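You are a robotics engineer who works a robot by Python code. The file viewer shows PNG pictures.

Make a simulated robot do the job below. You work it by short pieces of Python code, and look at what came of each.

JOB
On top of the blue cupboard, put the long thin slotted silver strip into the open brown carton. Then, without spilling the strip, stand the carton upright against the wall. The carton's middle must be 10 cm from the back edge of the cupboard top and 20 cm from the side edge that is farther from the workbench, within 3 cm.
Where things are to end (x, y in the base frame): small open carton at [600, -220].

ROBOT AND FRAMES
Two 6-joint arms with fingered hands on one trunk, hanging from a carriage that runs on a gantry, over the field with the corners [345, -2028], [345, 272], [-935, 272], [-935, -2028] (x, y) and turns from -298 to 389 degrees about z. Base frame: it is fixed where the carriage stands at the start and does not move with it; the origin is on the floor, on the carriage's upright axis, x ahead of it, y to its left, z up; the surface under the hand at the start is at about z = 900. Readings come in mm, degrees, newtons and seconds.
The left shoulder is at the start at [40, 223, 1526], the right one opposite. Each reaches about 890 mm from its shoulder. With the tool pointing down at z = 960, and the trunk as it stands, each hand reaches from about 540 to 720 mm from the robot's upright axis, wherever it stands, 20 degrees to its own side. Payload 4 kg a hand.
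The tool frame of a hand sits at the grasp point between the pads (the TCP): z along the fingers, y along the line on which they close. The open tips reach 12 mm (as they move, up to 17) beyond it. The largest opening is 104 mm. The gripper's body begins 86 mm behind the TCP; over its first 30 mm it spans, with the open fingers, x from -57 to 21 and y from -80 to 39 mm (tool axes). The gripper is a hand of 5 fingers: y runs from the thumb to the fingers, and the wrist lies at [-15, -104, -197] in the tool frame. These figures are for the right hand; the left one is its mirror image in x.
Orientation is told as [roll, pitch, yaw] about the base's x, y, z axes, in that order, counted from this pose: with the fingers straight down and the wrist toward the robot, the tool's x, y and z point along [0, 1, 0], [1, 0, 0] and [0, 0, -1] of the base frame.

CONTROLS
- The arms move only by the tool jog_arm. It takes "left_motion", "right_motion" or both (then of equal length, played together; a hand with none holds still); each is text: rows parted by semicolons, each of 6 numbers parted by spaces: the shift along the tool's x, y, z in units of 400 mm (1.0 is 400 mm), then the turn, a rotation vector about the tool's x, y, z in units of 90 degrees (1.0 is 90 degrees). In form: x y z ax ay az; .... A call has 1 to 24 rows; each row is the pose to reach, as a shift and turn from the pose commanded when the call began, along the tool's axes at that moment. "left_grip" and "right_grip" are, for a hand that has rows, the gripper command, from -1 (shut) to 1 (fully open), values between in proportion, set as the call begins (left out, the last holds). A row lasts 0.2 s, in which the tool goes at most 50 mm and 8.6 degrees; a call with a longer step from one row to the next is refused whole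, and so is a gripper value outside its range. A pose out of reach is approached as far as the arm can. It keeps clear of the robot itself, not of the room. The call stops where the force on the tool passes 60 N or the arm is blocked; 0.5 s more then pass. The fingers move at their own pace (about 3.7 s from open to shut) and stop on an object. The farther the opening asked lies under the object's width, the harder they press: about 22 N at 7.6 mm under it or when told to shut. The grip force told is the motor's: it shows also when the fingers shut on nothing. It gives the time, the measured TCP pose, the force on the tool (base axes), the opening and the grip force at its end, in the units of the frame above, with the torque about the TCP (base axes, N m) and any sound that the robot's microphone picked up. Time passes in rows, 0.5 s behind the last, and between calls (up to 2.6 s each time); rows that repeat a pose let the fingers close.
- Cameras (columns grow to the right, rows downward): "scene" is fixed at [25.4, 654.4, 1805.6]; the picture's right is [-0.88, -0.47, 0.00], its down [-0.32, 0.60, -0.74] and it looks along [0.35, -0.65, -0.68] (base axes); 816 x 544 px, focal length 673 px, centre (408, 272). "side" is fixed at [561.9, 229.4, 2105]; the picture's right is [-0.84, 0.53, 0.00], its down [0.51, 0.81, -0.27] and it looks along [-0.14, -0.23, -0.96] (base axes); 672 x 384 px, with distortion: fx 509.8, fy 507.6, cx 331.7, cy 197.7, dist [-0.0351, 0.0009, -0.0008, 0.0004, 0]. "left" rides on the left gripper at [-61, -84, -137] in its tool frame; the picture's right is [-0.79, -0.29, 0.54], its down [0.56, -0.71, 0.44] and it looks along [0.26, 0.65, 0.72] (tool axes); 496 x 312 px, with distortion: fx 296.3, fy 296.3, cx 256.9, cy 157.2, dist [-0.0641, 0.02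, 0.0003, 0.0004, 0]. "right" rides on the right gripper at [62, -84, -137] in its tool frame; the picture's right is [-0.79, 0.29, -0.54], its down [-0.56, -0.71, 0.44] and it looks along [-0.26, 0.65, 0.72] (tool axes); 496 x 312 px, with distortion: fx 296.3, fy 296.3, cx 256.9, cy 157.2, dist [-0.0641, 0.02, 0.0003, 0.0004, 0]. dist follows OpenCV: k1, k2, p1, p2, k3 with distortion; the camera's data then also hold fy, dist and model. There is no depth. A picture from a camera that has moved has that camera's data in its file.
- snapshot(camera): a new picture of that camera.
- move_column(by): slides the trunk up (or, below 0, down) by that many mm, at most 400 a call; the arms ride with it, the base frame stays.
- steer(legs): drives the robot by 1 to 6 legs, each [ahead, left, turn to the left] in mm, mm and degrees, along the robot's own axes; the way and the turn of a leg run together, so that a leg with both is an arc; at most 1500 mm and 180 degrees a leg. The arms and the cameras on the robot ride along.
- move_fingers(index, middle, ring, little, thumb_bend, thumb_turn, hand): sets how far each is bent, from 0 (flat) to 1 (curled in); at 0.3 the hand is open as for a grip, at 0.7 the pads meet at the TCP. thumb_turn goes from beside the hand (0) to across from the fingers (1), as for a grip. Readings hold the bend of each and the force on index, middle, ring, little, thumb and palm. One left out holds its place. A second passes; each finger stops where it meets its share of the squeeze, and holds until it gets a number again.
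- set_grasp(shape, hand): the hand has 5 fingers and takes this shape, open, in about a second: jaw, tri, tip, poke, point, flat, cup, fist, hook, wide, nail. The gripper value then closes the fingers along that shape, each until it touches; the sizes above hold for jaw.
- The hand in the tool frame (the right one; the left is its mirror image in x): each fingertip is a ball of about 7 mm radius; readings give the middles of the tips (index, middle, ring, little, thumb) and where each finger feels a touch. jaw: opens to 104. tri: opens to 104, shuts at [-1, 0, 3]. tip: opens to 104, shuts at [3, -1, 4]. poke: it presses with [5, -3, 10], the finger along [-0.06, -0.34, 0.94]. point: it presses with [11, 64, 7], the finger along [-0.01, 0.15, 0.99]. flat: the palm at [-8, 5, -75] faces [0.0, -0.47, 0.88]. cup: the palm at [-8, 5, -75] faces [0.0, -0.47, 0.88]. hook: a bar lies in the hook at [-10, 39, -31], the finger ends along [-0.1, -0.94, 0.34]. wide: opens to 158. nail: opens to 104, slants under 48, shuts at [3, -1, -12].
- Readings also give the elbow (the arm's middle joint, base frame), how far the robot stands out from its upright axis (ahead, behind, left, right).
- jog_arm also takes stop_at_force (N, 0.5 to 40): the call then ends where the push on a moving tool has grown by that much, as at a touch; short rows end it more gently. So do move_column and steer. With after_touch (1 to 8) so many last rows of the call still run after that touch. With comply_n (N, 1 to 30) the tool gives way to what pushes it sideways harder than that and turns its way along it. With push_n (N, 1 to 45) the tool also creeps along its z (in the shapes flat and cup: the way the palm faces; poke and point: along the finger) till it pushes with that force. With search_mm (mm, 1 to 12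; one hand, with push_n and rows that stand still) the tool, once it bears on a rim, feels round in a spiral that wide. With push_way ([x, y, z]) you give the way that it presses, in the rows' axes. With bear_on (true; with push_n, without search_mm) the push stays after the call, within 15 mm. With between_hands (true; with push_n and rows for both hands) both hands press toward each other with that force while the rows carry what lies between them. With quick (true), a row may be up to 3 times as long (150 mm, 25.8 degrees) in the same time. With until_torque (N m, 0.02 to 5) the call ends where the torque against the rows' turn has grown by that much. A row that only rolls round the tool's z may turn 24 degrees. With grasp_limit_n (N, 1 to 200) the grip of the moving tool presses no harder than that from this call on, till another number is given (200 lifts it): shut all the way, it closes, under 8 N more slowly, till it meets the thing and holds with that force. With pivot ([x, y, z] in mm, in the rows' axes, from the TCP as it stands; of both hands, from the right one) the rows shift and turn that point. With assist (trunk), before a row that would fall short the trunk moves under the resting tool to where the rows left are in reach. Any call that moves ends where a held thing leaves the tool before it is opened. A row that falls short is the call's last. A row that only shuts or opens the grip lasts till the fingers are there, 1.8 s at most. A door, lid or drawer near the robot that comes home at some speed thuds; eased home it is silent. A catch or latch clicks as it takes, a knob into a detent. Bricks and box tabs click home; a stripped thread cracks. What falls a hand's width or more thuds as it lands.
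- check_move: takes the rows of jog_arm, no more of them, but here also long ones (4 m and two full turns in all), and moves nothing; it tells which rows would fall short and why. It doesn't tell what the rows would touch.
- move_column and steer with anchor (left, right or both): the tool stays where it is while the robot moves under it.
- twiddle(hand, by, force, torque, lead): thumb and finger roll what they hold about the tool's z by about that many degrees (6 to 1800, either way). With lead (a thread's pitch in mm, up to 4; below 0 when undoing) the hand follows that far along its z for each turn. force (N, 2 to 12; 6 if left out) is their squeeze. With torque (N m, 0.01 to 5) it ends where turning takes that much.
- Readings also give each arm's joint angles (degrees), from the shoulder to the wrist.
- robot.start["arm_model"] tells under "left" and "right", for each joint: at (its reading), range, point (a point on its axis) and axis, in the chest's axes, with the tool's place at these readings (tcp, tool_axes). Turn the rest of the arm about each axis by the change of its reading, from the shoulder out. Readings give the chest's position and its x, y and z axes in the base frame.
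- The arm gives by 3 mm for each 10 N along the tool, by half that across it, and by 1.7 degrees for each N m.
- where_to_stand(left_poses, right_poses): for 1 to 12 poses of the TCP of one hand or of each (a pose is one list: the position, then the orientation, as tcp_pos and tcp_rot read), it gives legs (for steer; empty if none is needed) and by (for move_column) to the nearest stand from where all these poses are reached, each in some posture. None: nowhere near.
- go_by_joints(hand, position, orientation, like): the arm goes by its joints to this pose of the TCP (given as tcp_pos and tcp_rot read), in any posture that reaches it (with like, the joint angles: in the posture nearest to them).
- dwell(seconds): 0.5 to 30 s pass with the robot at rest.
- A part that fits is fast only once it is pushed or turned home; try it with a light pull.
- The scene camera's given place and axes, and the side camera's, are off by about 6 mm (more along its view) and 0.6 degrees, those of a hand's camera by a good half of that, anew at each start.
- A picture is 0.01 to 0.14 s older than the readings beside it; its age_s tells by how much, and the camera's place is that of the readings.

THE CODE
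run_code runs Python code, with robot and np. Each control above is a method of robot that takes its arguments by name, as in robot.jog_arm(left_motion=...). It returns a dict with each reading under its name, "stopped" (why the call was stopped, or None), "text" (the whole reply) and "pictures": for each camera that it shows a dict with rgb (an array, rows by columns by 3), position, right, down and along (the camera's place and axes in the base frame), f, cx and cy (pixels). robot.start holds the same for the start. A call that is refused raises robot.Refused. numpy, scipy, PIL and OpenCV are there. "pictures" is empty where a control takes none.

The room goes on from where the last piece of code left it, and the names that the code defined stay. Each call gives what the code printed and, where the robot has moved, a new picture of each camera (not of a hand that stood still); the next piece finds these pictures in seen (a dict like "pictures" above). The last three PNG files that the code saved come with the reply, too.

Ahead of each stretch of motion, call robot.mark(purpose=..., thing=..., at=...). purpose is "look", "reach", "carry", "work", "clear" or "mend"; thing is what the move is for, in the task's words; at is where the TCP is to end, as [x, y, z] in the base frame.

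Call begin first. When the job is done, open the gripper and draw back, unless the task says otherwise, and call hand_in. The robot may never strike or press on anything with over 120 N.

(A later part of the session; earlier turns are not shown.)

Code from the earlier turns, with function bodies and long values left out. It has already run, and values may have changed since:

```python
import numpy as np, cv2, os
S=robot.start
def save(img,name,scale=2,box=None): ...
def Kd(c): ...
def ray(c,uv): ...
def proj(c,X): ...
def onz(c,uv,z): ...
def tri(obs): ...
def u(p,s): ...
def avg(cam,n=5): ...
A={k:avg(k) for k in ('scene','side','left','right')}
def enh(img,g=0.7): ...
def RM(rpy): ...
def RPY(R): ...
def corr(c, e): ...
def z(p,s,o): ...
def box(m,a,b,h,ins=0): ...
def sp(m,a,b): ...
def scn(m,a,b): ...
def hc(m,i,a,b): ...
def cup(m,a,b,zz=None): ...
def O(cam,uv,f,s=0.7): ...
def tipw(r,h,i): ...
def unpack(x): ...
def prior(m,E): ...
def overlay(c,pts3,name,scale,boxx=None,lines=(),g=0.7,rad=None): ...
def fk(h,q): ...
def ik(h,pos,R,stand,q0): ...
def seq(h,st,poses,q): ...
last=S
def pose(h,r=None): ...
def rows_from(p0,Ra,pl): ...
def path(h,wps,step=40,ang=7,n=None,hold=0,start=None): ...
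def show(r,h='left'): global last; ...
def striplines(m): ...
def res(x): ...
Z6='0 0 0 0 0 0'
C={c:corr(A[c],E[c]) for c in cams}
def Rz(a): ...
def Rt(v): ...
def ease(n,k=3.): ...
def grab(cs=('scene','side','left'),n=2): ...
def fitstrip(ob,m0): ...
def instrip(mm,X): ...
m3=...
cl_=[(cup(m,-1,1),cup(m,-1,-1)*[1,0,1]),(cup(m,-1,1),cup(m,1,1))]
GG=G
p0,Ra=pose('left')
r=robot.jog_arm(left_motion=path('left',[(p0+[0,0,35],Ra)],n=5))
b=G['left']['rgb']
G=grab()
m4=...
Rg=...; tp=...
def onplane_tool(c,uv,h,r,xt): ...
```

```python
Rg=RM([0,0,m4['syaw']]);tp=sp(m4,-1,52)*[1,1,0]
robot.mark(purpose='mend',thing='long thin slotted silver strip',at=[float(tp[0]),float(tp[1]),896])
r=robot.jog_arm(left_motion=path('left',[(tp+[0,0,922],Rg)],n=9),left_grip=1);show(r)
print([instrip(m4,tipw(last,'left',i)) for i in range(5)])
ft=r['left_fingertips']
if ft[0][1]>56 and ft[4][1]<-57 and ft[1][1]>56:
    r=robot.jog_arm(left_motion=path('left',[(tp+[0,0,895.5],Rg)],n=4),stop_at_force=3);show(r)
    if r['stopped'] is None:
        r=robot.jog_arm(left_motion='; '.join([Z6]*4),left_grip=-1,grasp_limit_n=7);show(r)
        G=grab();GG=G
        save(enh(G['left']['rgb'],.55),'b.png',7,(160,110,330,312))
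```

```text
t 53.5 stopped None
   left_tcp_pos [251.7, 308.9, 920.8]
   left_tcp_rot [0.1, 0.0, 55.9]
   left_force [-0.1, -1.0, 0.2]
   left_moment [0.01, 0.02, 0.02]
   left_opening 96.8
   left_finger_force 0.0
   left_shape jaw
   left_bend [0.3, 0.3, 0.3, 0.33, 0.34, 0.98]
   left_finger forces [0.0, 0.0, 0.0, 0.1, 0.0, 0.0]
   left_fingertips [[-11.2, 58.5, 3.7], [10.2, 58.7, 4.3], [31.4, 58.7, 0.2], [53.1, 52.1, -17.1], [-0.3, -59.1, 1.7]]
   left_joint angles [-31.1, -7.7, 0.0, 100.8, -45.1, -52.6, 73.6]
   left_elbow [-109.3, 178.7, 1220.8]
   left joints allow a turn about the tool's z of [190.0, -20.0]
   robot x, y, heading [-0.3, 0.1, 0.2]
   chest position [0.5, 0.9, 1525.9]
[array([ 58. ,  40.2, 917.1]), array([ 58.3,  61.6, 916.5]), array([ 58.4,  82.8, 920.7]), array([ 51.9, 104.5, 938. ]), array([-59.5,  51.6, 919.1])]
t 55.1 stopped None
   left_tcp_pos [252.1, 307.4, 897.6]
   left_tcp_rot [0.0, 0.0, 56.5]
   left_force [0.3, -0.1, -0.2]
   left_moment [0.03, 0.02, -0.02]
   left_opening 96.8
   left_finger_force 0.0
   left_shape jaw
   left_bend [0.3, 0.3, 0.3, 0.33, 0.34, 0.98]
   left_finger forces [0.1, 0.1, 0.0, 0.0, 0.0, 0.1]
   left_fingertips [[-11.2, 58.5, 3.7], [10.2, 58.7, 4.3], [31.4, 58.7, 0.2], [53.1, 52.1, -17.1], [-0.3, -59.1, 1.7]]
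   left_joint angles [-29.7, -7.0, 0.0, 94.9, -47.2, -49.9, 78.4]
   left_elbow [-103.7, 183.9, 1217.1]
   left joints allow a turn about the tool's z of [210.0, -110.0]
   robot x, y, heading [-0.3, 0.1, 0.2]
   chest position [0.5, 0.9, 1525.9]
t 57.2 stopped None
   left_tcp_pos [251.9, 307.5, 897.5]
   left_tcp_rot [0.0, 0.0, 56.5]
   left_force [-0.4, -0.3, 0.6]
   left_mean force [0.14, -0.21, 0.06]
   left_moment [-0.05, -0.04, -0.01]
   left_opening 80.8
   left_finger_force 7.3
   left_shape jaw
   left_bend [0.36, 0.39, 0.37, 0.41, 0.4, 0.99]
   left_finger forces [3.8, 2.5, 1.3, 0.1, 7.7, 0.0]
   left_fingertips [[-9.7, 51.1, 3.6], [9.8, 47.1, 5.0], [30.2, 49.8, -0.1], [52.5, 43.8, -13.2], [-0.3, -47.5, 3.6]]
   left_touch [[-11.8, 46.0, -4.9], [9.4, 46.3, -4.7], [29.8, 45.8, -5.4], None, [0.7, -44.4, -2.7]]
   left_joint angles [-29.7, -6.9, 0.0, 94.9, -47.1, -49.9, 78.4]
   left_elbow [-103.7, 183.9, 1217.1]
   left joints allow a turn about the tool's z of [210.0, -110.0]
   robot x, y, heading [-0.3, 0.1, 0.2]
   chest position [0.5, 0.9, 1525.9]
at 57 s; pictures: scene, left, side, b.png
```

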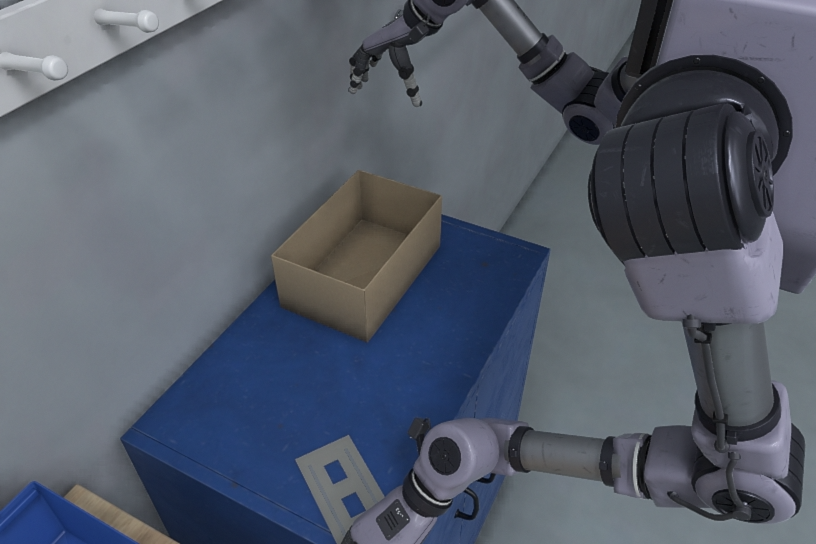

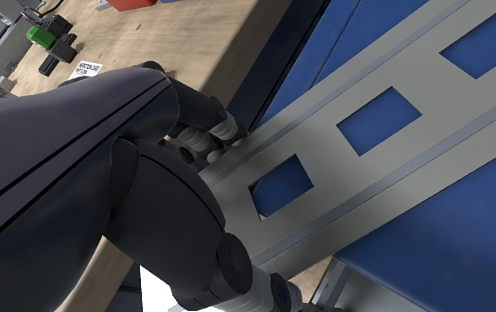

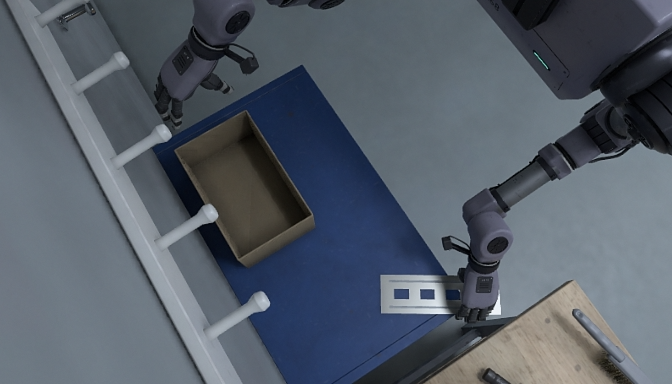

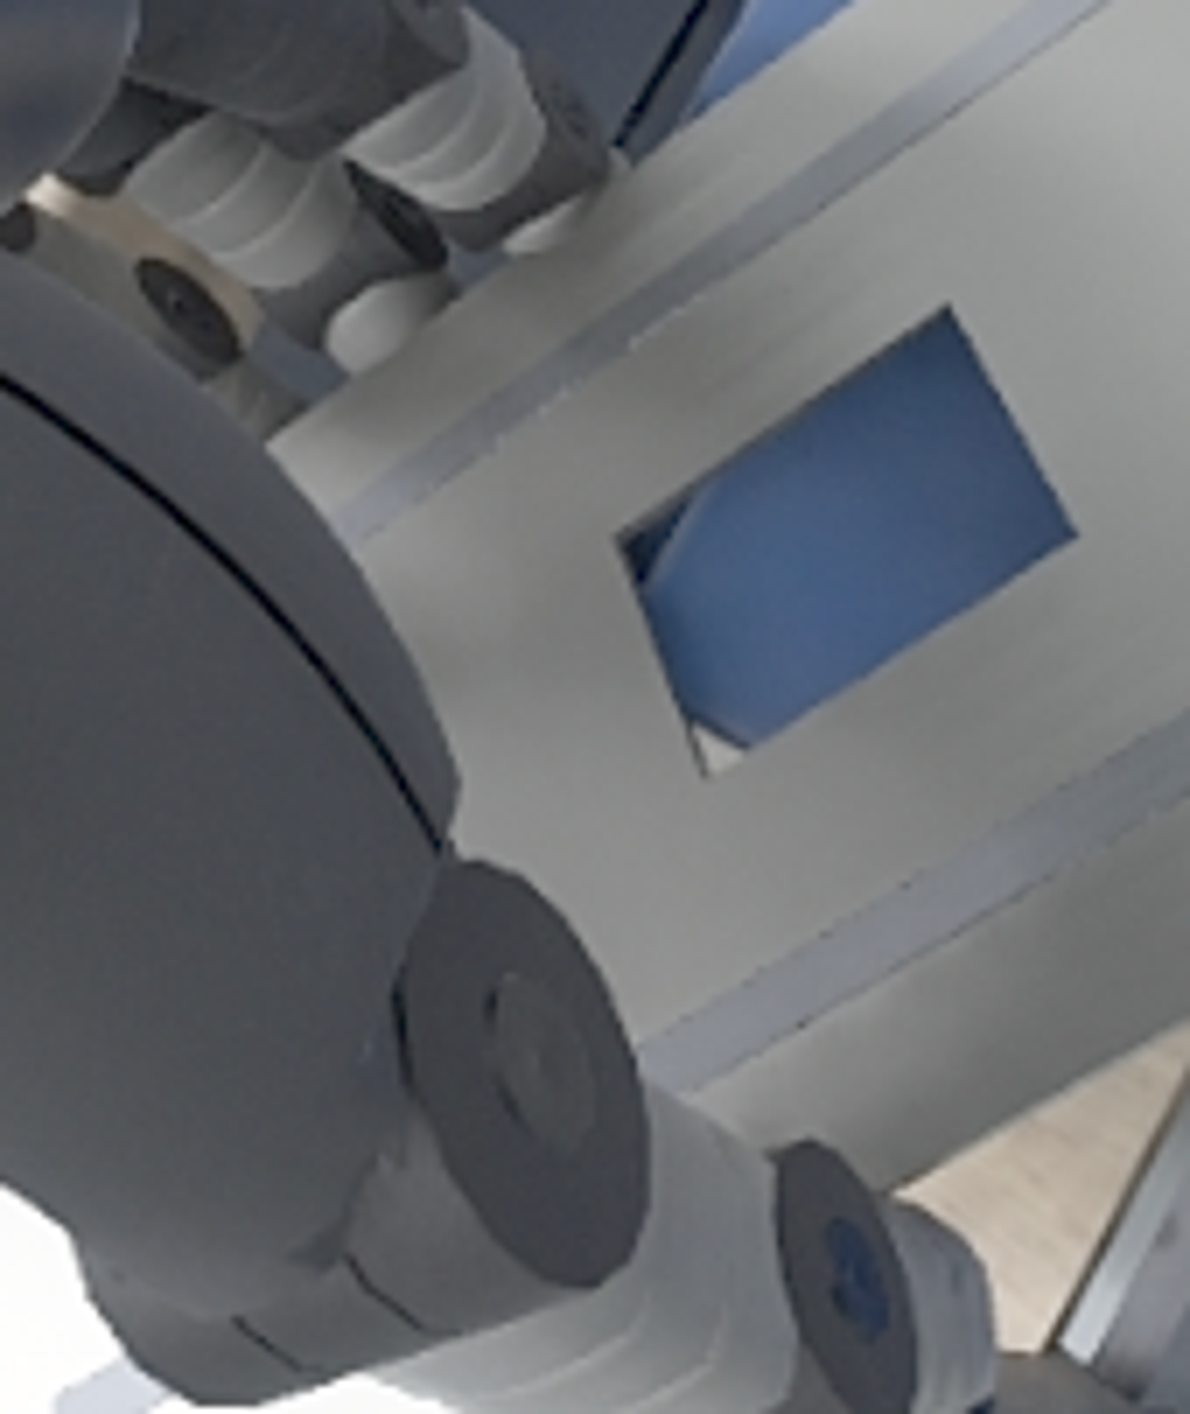

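```python
def brief(r,h='left'):
    global last; last=r
    print('t',r['time'],r['stopped'],'\n  pos',r[h+'_tcp_pos'],r[h+'_tcp_rot'],'F',r[h+'_force'],r.get(h+'_mean force'),'M',r[h+'_moment'],'\n  open',r[h+'_opening'],'ff',r[h+'_finger forces'],'touch',r.get(h+'_touch'),'\n  tips',r[h+'_fingertips'],[ (k,r[k]) for k in r if 'sound' in k or 'heard' in k])
robot.mark(purpose='carry',thing='long thin slotted silver strip',at=[556,-110,920])
p0,Ra=pose('left')
r=robot.jog_arm(left_motion=rows_from(p0,Ra,[(p0+[0,0,d],Ra) for d in (1,2,3)]));brief(r)
c=r['pictures']['left'];save(enh(c['rgb'],.55),'b.png',7,(160,110,330,312))
```

```text
t 58.2 None 
  pos [250.9, 307.2, 899.6] [0.0, 0.0, 56.5] F [0.3, -0.3, -0.2] None M [-0.04, -0.03, -0.02] 
  open 80.8 ff [4.0, 2.5, 1.2, 0.0, 7.7, 0.2] touch [[-10.4, 47.0, -5.1], [10.7, 46.2, -5.3], [30.6, 45.9, -4.8], None, [0.9, -43.7, -3.9]] 
  tips [[-9.7, 51.1, 3.6], [9.8, 47.1, 5.0], [30.2, 49.8, -0.1], [52.5, 43.8, -13.2], [-0.3, -47.5, 3.6]] []
Traceback (most recent call last):
  File "code27", line 8, in <module>
    c=r['pictures']['left'];save(enh(c['rgb'],.55),'b.png',7,(160,110,330,312))
      ~~~~~~~~~~~~~^^^^^^^^
KeyError: 'left'
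at 58 s; pictures: scene, side
```

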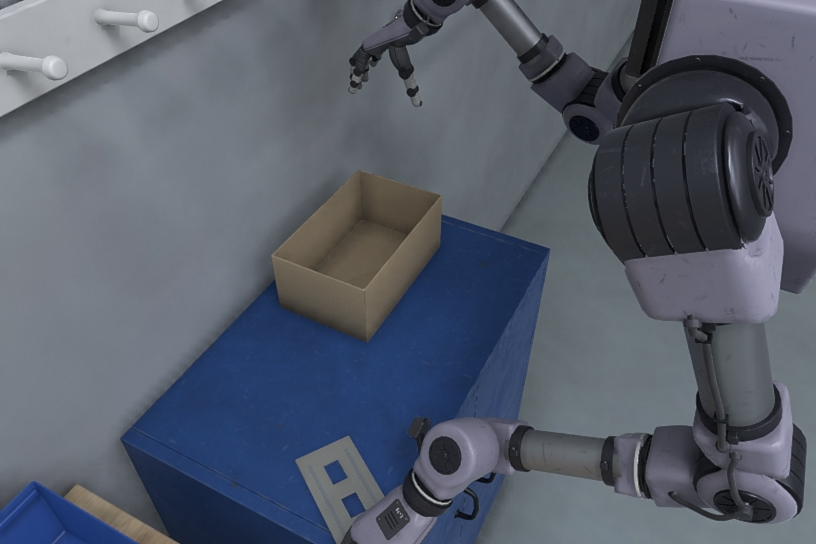

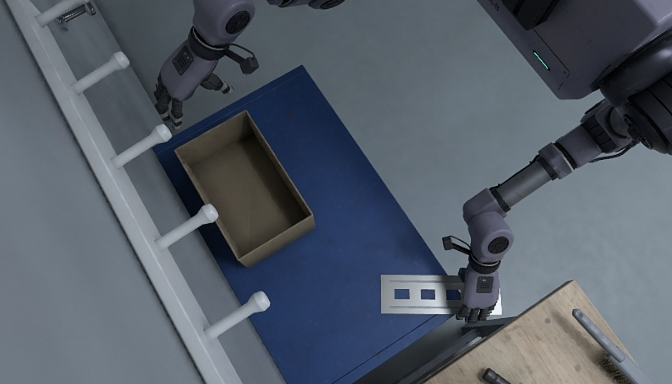

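```python
p0,Ra=pose('left')
r=robot.jog_arm(left_motion=rows_from(p0,Ra,[(p0+[0,0,d],Ra) for d in (1.5,3,4.5,6)]));brief(r)
c=avg('left',2);save(enh(c['rgb'],.55),'b.png',3)
a=GG['left']['rgb'].mean(2);b=c['rgb'].mean(2)
save(enh(np.stack([a,b,b],2),.55),'c.png',3)
```

```text
t 59.5 None 
  pos [250.2, 306.8, 904.2] [0.0, 0.0, 56.5] F [-0.3, 0.4, -1.6] None M [0.04, 0.08, 0.02] 
  open 81.0 ff [3.9, 2.6, 1.2, 0.9, 7.7, 0.0] touch [[-10.7, 46.2, -4.9], [10.2, 45.6, -5.1], [29.6, 45.6, -5.0], [53.1, 44.5, -7.6], [0.2, -45.2, -4.4]] 
  tips [[-9.7, 51.1, 3.6], [9.8, 47.1, 5.0], [30.2, 49.8, -0.1], [52.5, 43.8, -13.2], [-0.3, -47.5, 3.6]] []
at 59 s; pictures: scene, left, side, b.png, c.png
```

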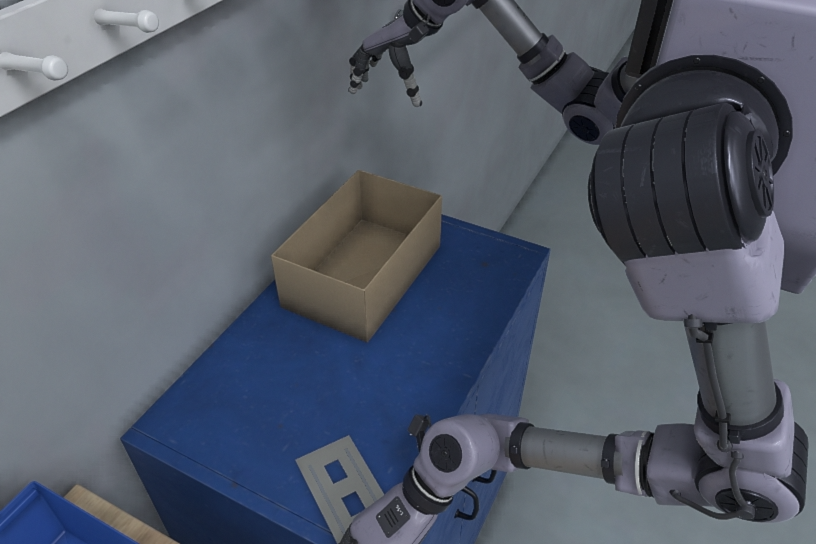

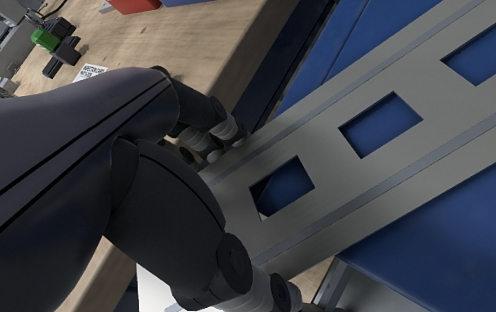

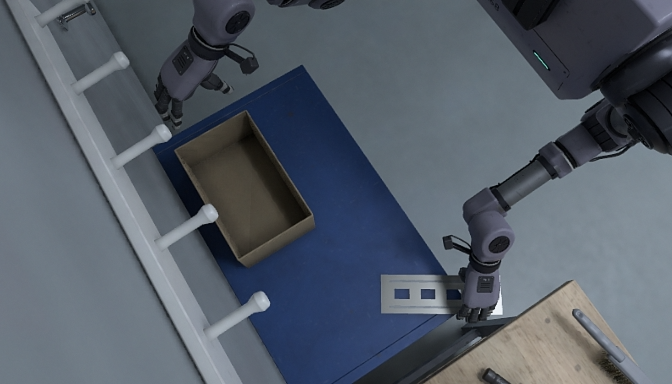

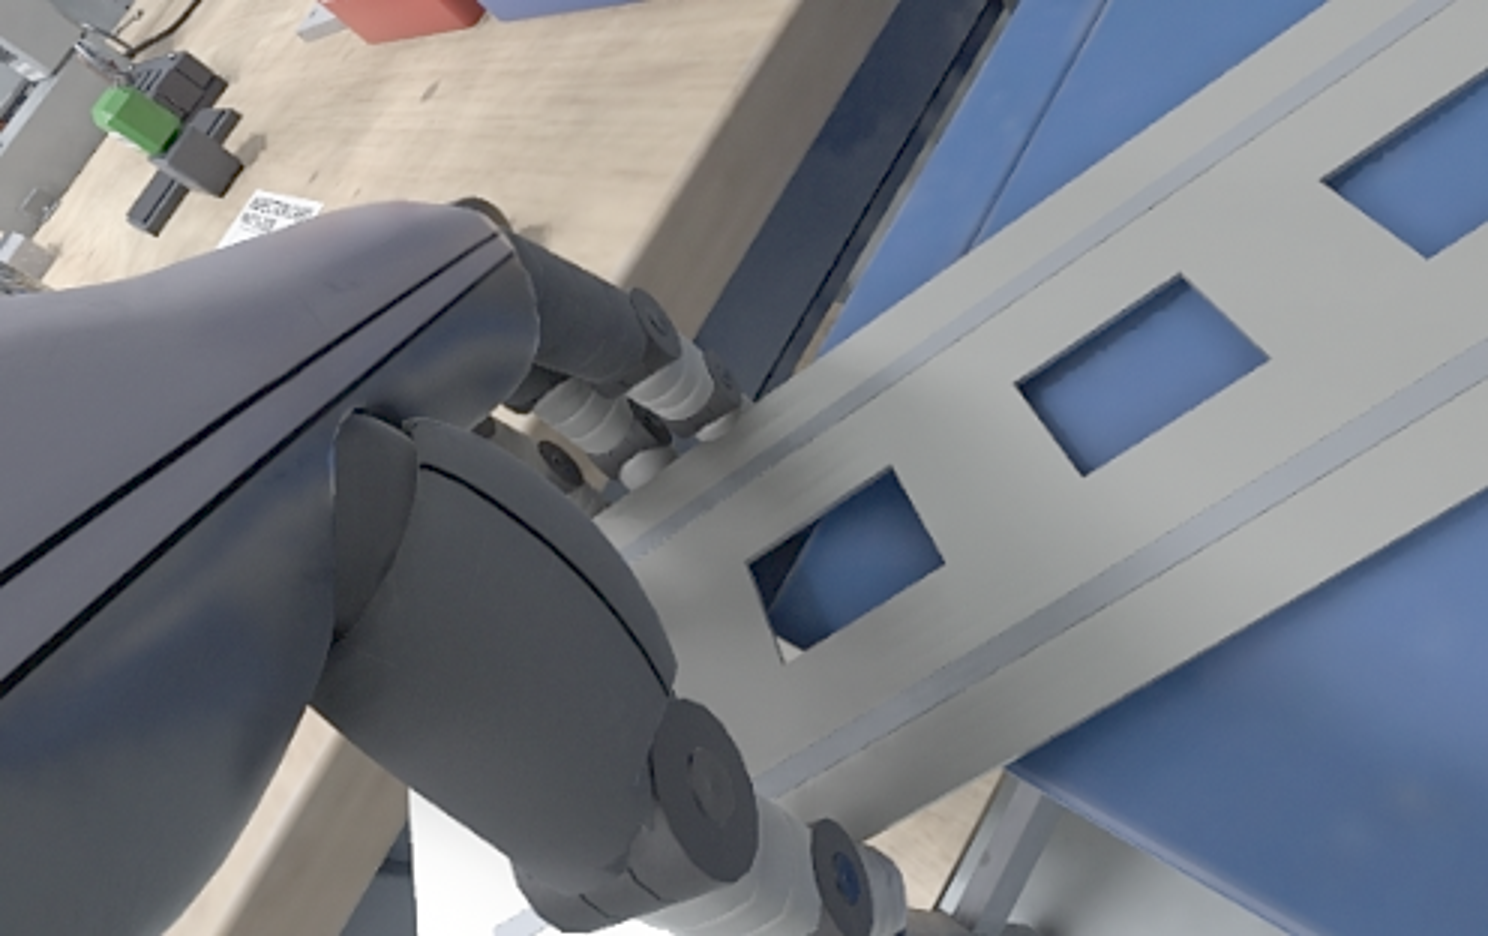

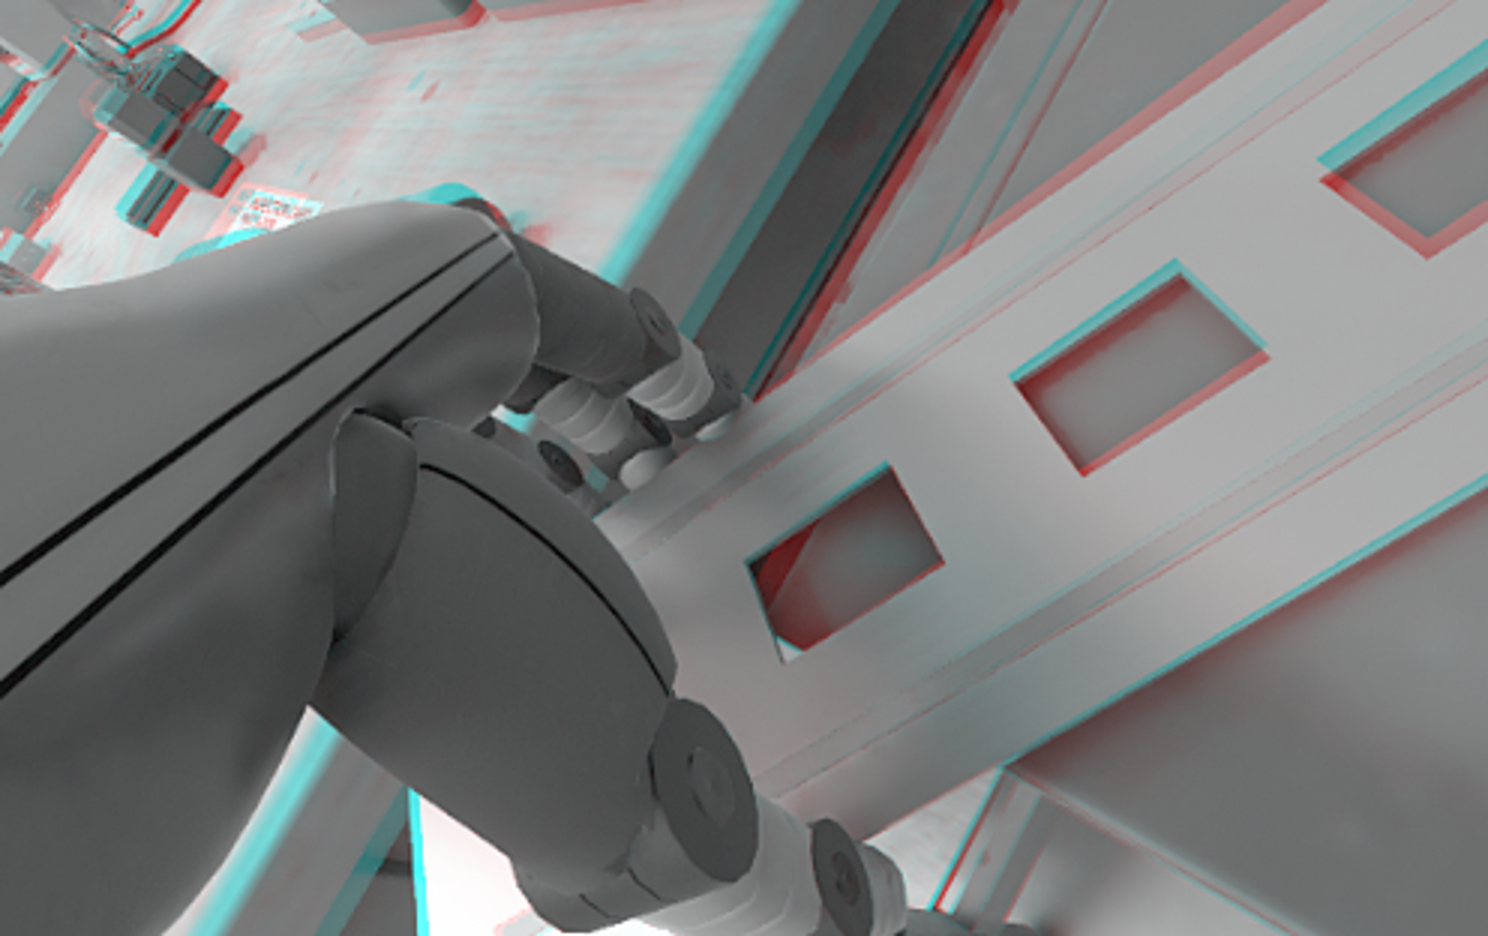

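```python
cprev=c
p0,Ra=pose('left')
r=robot.jog_arm(left_motion=rows_from(p0,Ra,[(p0+[0,0,d],Ra) for d in (2,4,6,8,10,10,10)]));brief(r)
c=avg('left',2)
a=cprev['rgb'].mean(2);b=c['rgb'].mean(2)
save(enh(np.stack([a,b,b],2),.55),'c.png',3)
```

```text
t 61.0 None 
  pos [250.3, 305.6, 914.2] [0.1, 0.0, 56.5] F [0.0, 0.3, -1.6] [0.02, 0.28, -0.57] M [0.01, 0.06, -0.02] 
  open 81.0 ff [4.0, 2.1, 1.5, 1.0, 7.9, 0.0] touch [[-10.7, 45.5, -3.4], [10.2, 46.9, -3.7], [29.9, 45.6, -4.8], [51.9, 43.3, -8.3], [-1.4, -43.7, -3.7]] 
  tips [[-9.7, 51.1, 3.6], [9.8, 47.1, 5.0], [30.2, 49.8, -0.1], [52.5, 43.8, -13.2], [-0.4, -49.2, 3.0]] []
at 61 s; pictures: scene, left, side, c.png
```

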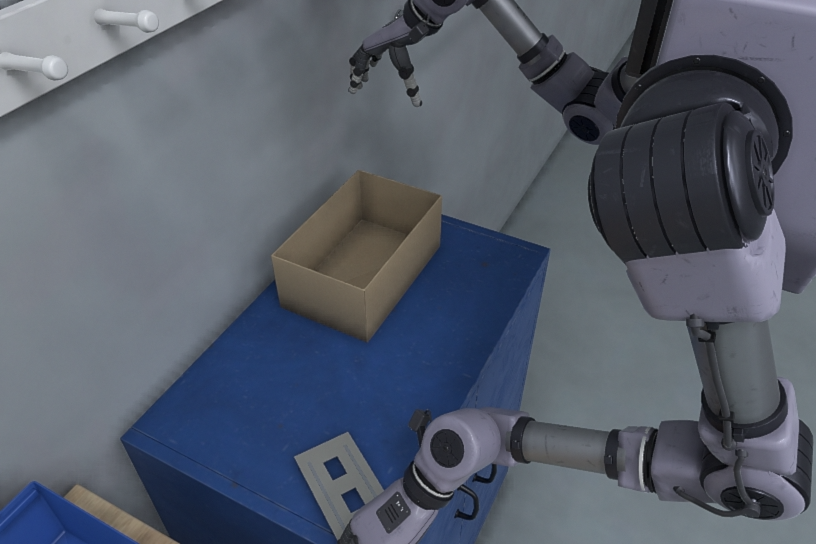

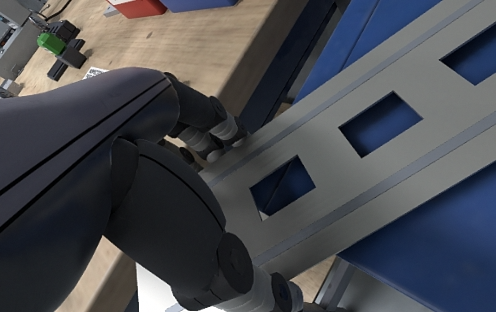

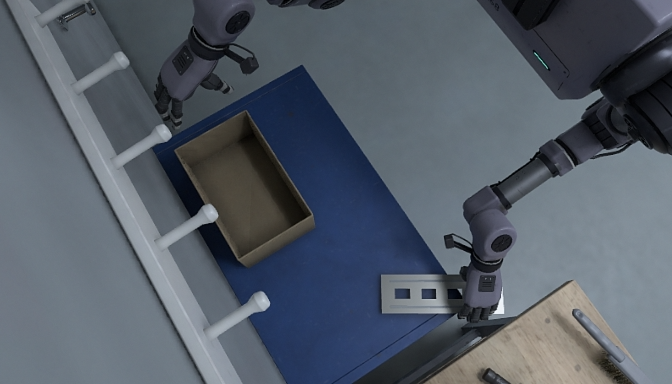

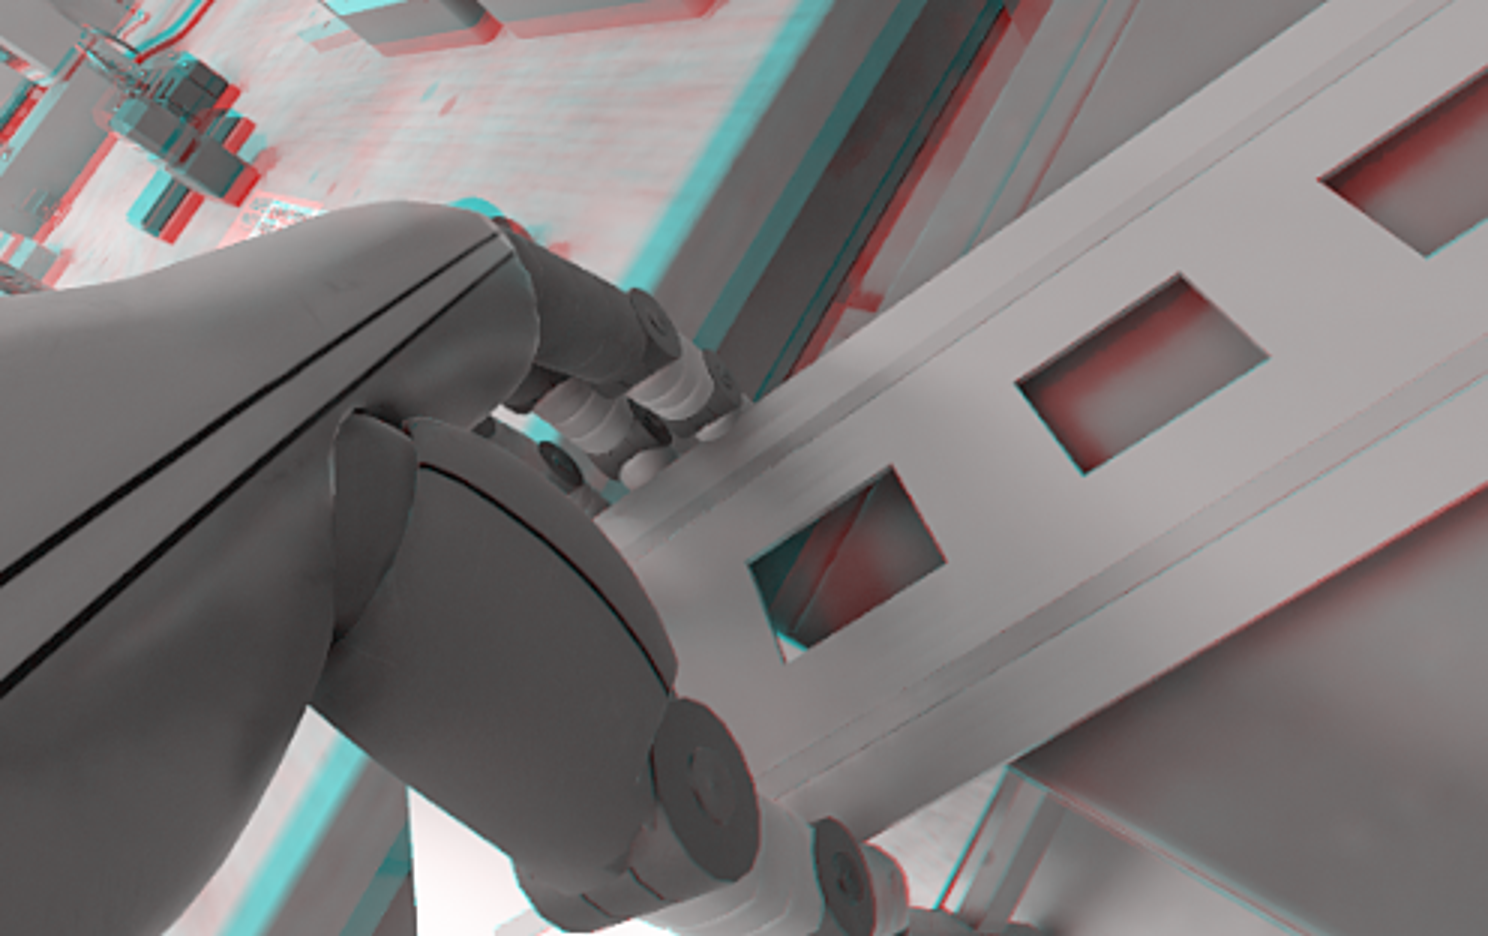

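```python
cprev=c
hb=tri([(C['scene'],z((385,115),8,(350,0))),(C['side'],z((245,170),8,(30,0)))]);print('hook base',hb)
print('hook tip',onz(C['side'],z((525,100),8,(30,0)),hb[0][2]),onz(C['side'],z((525,100),8,(30,0)),hb[0][2]+30))
seq('left',(0,0,.2,1526),[([420,300,1075],30),([420,300,915],30)],last['left_joint angles'])
p0,Ra=pose('left')
rows=path('left',[(p0+[3,-1,16],Ra),([420,300,1075],RM([0,0,30]))],step=22,ang=5)
ck=robot.check_move(left_motion=rows);print(ck['text'])
if 'every row is in reach' in ck['text']:
    r=robot.jog_arm(left_motion=rows);brief(r)
    c=avg('left',2)
    a=cprev['rgb'].mean(2);b=c['rgb'].mean(2)
    save(enh(np.stack([a,b,b],2),.55),'c.png',3)
```

```text
hook base (array([ 693.7, -571.3, 1245.3]), [2.1, 2.1])
hook tip [ 627.22761944 -549.30354696 1245.3       ] [ 624.98967757 -522.25515164 1275.3       ]
(0, 0, 0.2, 1526)
   [420, 300, 1075] 30 [ -7.  -6.   0. 116. -22. -76.  26.] 0.0 elbow [  29.  190. 1182.] wrist [ 322.  261. 1272.]
   [420, 300, 915] 30 [ -8.  -3.   0.  86. -27. -47.  42.] 0.0 elbow [  21.  205. 1182.] wrist [ 322.  261. 1112.]
left hand would fall short: row 5, 6, 7, 8 (row 5: the arm would meet the robot's body; short by 20.0 mm and 1.0 degrees; another posture of the arm reaches the last pose; with assist the robot looks for a place from which the rows are in reach)
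left fingertips at the last pose, as now bent (base frame): [[469.0, 318.0, 1073.0], [456.0, 334.0, 1073.0], [449.0, 353.0, 1076.0], [432.0, 369.0, 1089.0], [378.0, 276.0, 1073.0]]
at 61 s; pictures: scene, side
```

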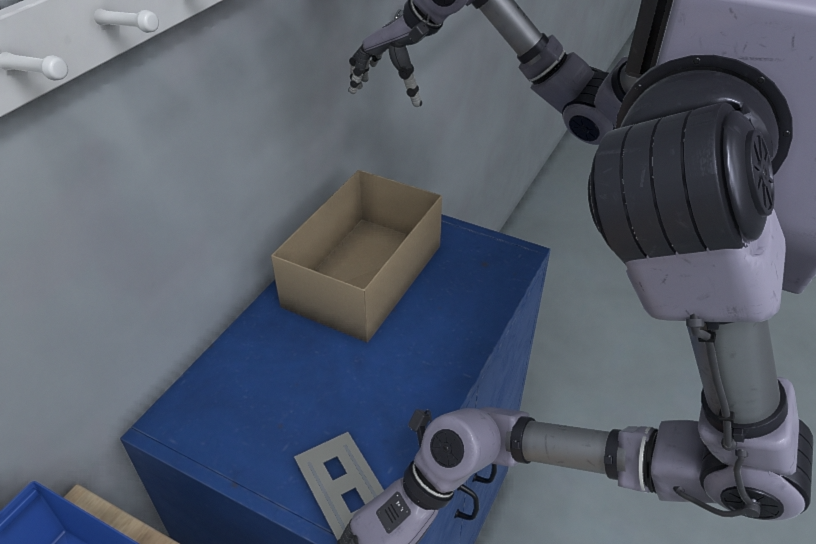

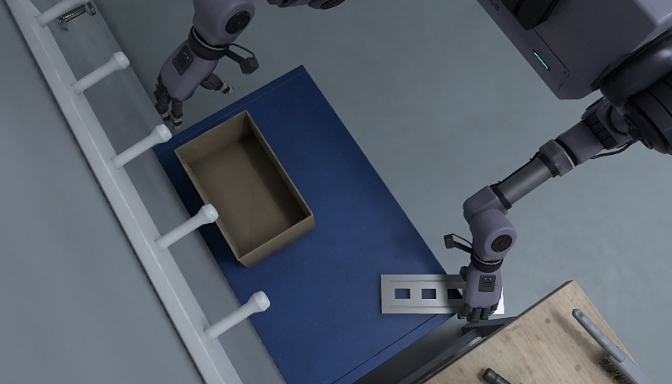

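```python
rel=np.array([445,320,0.]);Hh=-22
stn=np.array([560,-110.6,0])-Rz(Hh)@rel;print(stn)
q=seq('left',(0,0,.2,1526),[([254,309,930],53),([300,320,972],38),([445,320,1075],22)],last['left_joint angles'])
seq('left',(stn[0],stn[1],Hh,1526),[([560,-110.6,918],0),([545,-100,1060],0),([459,-70,1060],0),([459,-70,1005],0),([513,-126,1005],0),([490,-100,1100],0)],q)
p0,Ra=pose('left')
rows=path('left',[([254,309,930],RM([0,0,53])),([300,320,972],RM([0,0,38])),([445,320,1075],RM([0,0,22]))],step=22,ang=5)
ck=robot.check_move(left_motion=rows);print(ck['text'])
if 'every row is in reach' in ck['text']:
    r=robot.jog_arm(left_motion=rows);brief(r)
    c=avg('left',2)
    a=cprev['rgb'].mean(2);b=c['rgb'].mean(2)
    save(enh(np.stack([a,b,b],2),.55),'c.png',3)
```

```text
[  27.52907482 -240.59889939    0.        ]
(0, 0, 0.2, 1526)
   [254, 309, 930] 53 [-32.  -8.   0. 103. -43. -52.  69.] 0.0 elbow [-114.  178. 1220.] wrist [ 179.  235. 1127.]
   [300, 320, 972] 38 [-28.  -3.   0. 111. -29. -55.  47.] 0.0 elbow [ -97.  206. 1209.] wrist [ 208.  268. 1169.]
   [445, 320, 1075] 22 [ -4.   2.   0. 114. -12. -76.  22.] 0.0 elbow [  46.  237. 1181.] wrist [ 343.  295. 1272.]
(np.float64(27.52907482468777), np.float64(-240.59889939129113), -22, 1526)
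   [560, -110.6, 918] 0 [ -5.   2.   0.  85. -16. -46.  30.] 0.0 elbow [ 153.  -39. 1181.] wrist [ 456.  -96. 1115.]
   [545, -100, 1060] 0 [ -8.   4.   0. 115. -11. -73.  24.] 0.0 elbow [ 141.  -22. 1182.] wrist [ 441.  -85. 1257.]
   [459, -70, 1060] 0 [-24.   4.   0. 127. -12. -69.  25.] 0.0 elbow [  52.   13. 1200.] wrist [ 355.  -55. 1257.]
   [459, -70, 1005] 0 [-25.   3.   0. 117. -14. -59.  28.] 0.0 elbow [  46.   11. 1201.] wrist [ 355.  -55. 1202.]
   [513, -126, 1005] 0 [-12.  -4.   0. 108. -18. -62.  23.] 0.0 elbow [  99.  -57. 1184.] wrist [ 409. -111. 1202.]
   [490, -100, 1100] 0 [-14.  -2.   0. 128. -14. -79.  19.] 0.0 elbow [  95.  -39. 1185.] wrist [ 386.  -85. 1297.]
every row is in reach
left fingertips at the last pose, as now bent (base frame): [[496.0, 331.0, 1073.0], [485.0, 348.0, 1073.0], [481.0, 368.0, 1077.0], [467.0, 386.0, 1089.0], [400.0, 303.0, 1073.0]]
t 64.2 None 
  pos [445.0, 321.7, 1076.9] [-0.1, 0.0, 21.9] F [-0.7, 0.2, -1.2] None M [0.07, 0.01, 0.0] 
  open 80.9 ff [3.8, 2.3, 1.5, 1.2, 7.3, 0.0] touch [[-10.1, 45.8, -3.8], [9.9, 45.9, -3.7], [30.0, 46.1, -5.4], [51.5, 44.2, -7.5], [-0.2, -43.1, -4.7]] 
  tips [[-9.7, 51.1, 3.6], [9.8, 47.1, 5.0], [30.2, 49.8, -0.1], [52.5, 43.8, -13.2], [0.3, -49.0, 2.5]] []
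at 64 s; pictures: scene, left, side, c.png
```

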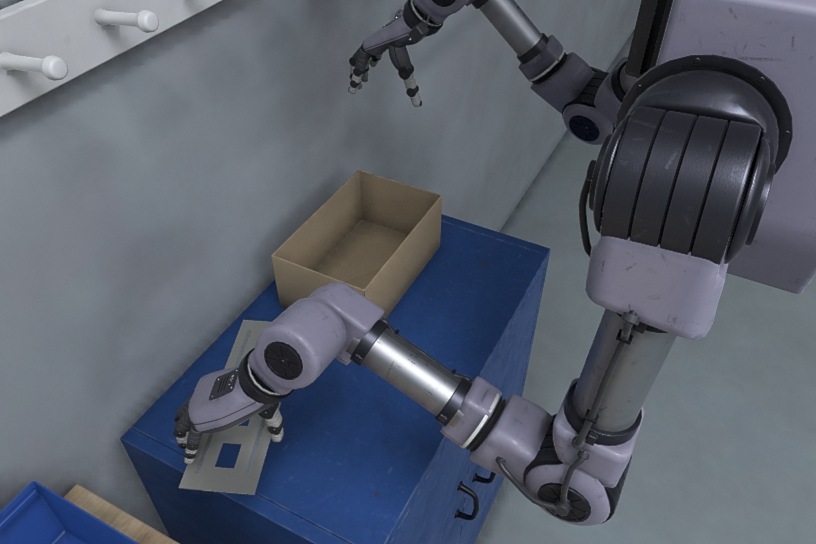

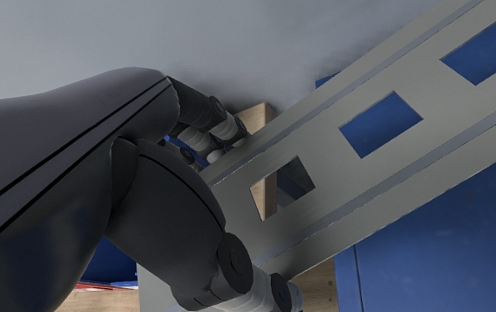

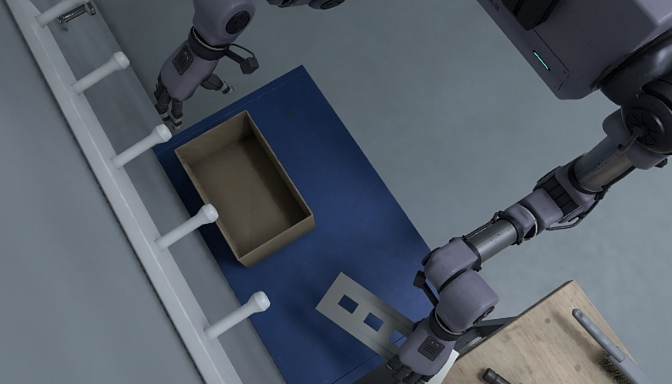

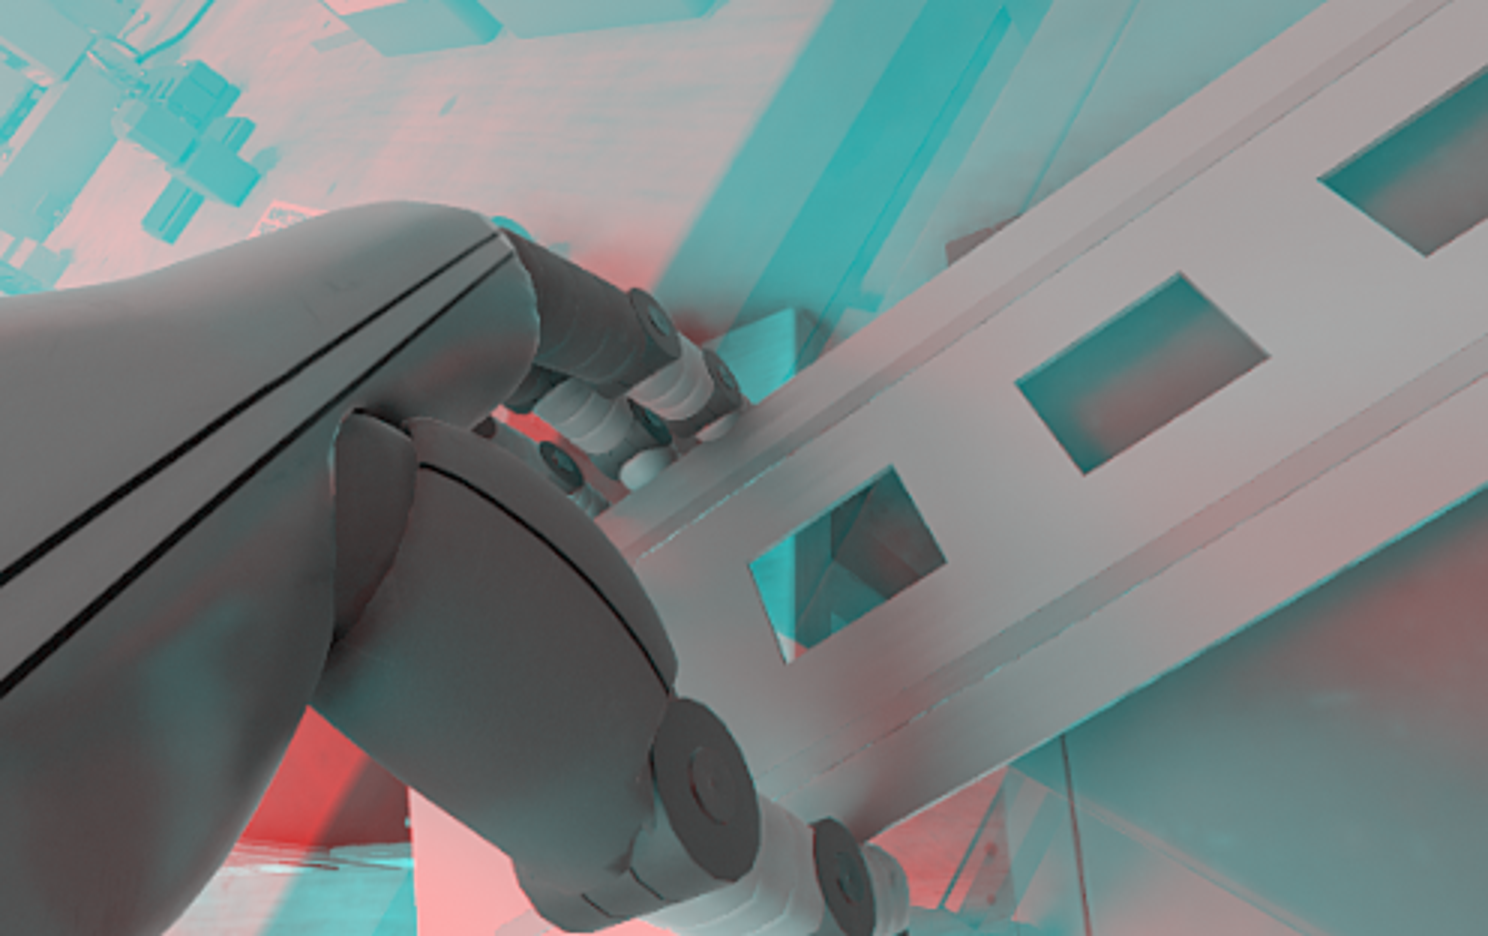

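```python
p0,Ra=pose('left');x_,y_,h_=last['robot x, y, heading']
th=-last['left_tcp_rot'][2]-0.2
o=np.array([x_,y_,0]);tgt=np.array([558,-110.6,p0[2]])
t=Rz(-h_)@(tgt-Rz(th)@(p0-o)-o)
a=np.radians(th);Vm=np.array([[np.sin(a)/a,-(1-np.cos(a))/a],[(1-np.cos(a))/a,np.sin(a)/a]])
leg=np.linalg.solve(Vm,t[:2]);print(t,leg,th)
robot.mark(purpose='carry',thing='long thin slotted silver strip',at=[559,-111,919])
r=robot.steer(legs=[[float(leg[0]),float(leg[1]),float(th)]]);show(r)
G=grab()
save(enh(G['scene']['rgb']),'a.png',5,(240,130,470,360))
save(enh(G['side']['rgb']),'b.png',6,(140,80,330,280))
save(enh(G['left']['rgb']),'c.png',3)
```

```text
[  23.88119503 -241.22377386    0.        ] [  70.10652224 -233.61989452] -22.099999999999998
t 66.2 stopped None
   left_tcp_pos [557.9, -109.6, 1076.2]
   left_tcp_rot [-0.2, -0.1, -0.3]
   left_force [-1.4, 0.9, -0.5]
   left_moment [0.07, 0.01, 0.01]
   left_opening 80.9
   left_finger_force 7.3
   left_shape jaw
   left_bend [0.36, 0.39, 0.37, 0.42, 0.4, 0.98]
   left_finger forces [3.6, 2.2, 1.6, 1.1, 7.3, 0.1]
   left_fingertips [[-9.7, 51.1, 3.6], [9.8, 47.1, 5.0], [30.2, 49.8, -0.1], [52.5, 43.8, -13.2], [0.3, -49.0, 2.5]]
   left_touch [[-11.5, 46.0, -4.0], [10.1, 45.7, -4.3], [30.1, 46.2, -5.3], [52.1, 44.2, -8.6], [-0.4, -43.3, -4.3]]
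   left_joint angles [-4.2, 3.0, 0.0, 114.3, -10.8, -75.5, 22.6]
   left_elbow [159.7, -32.2, 1180.4]
   robot x, y, heading [27.6, -238.4, -22.4]
   chest position [24.9, -238.7, 1526.0]
at 66 s; pictures: scene, right, left, side, a.png, b.png, c.png
```

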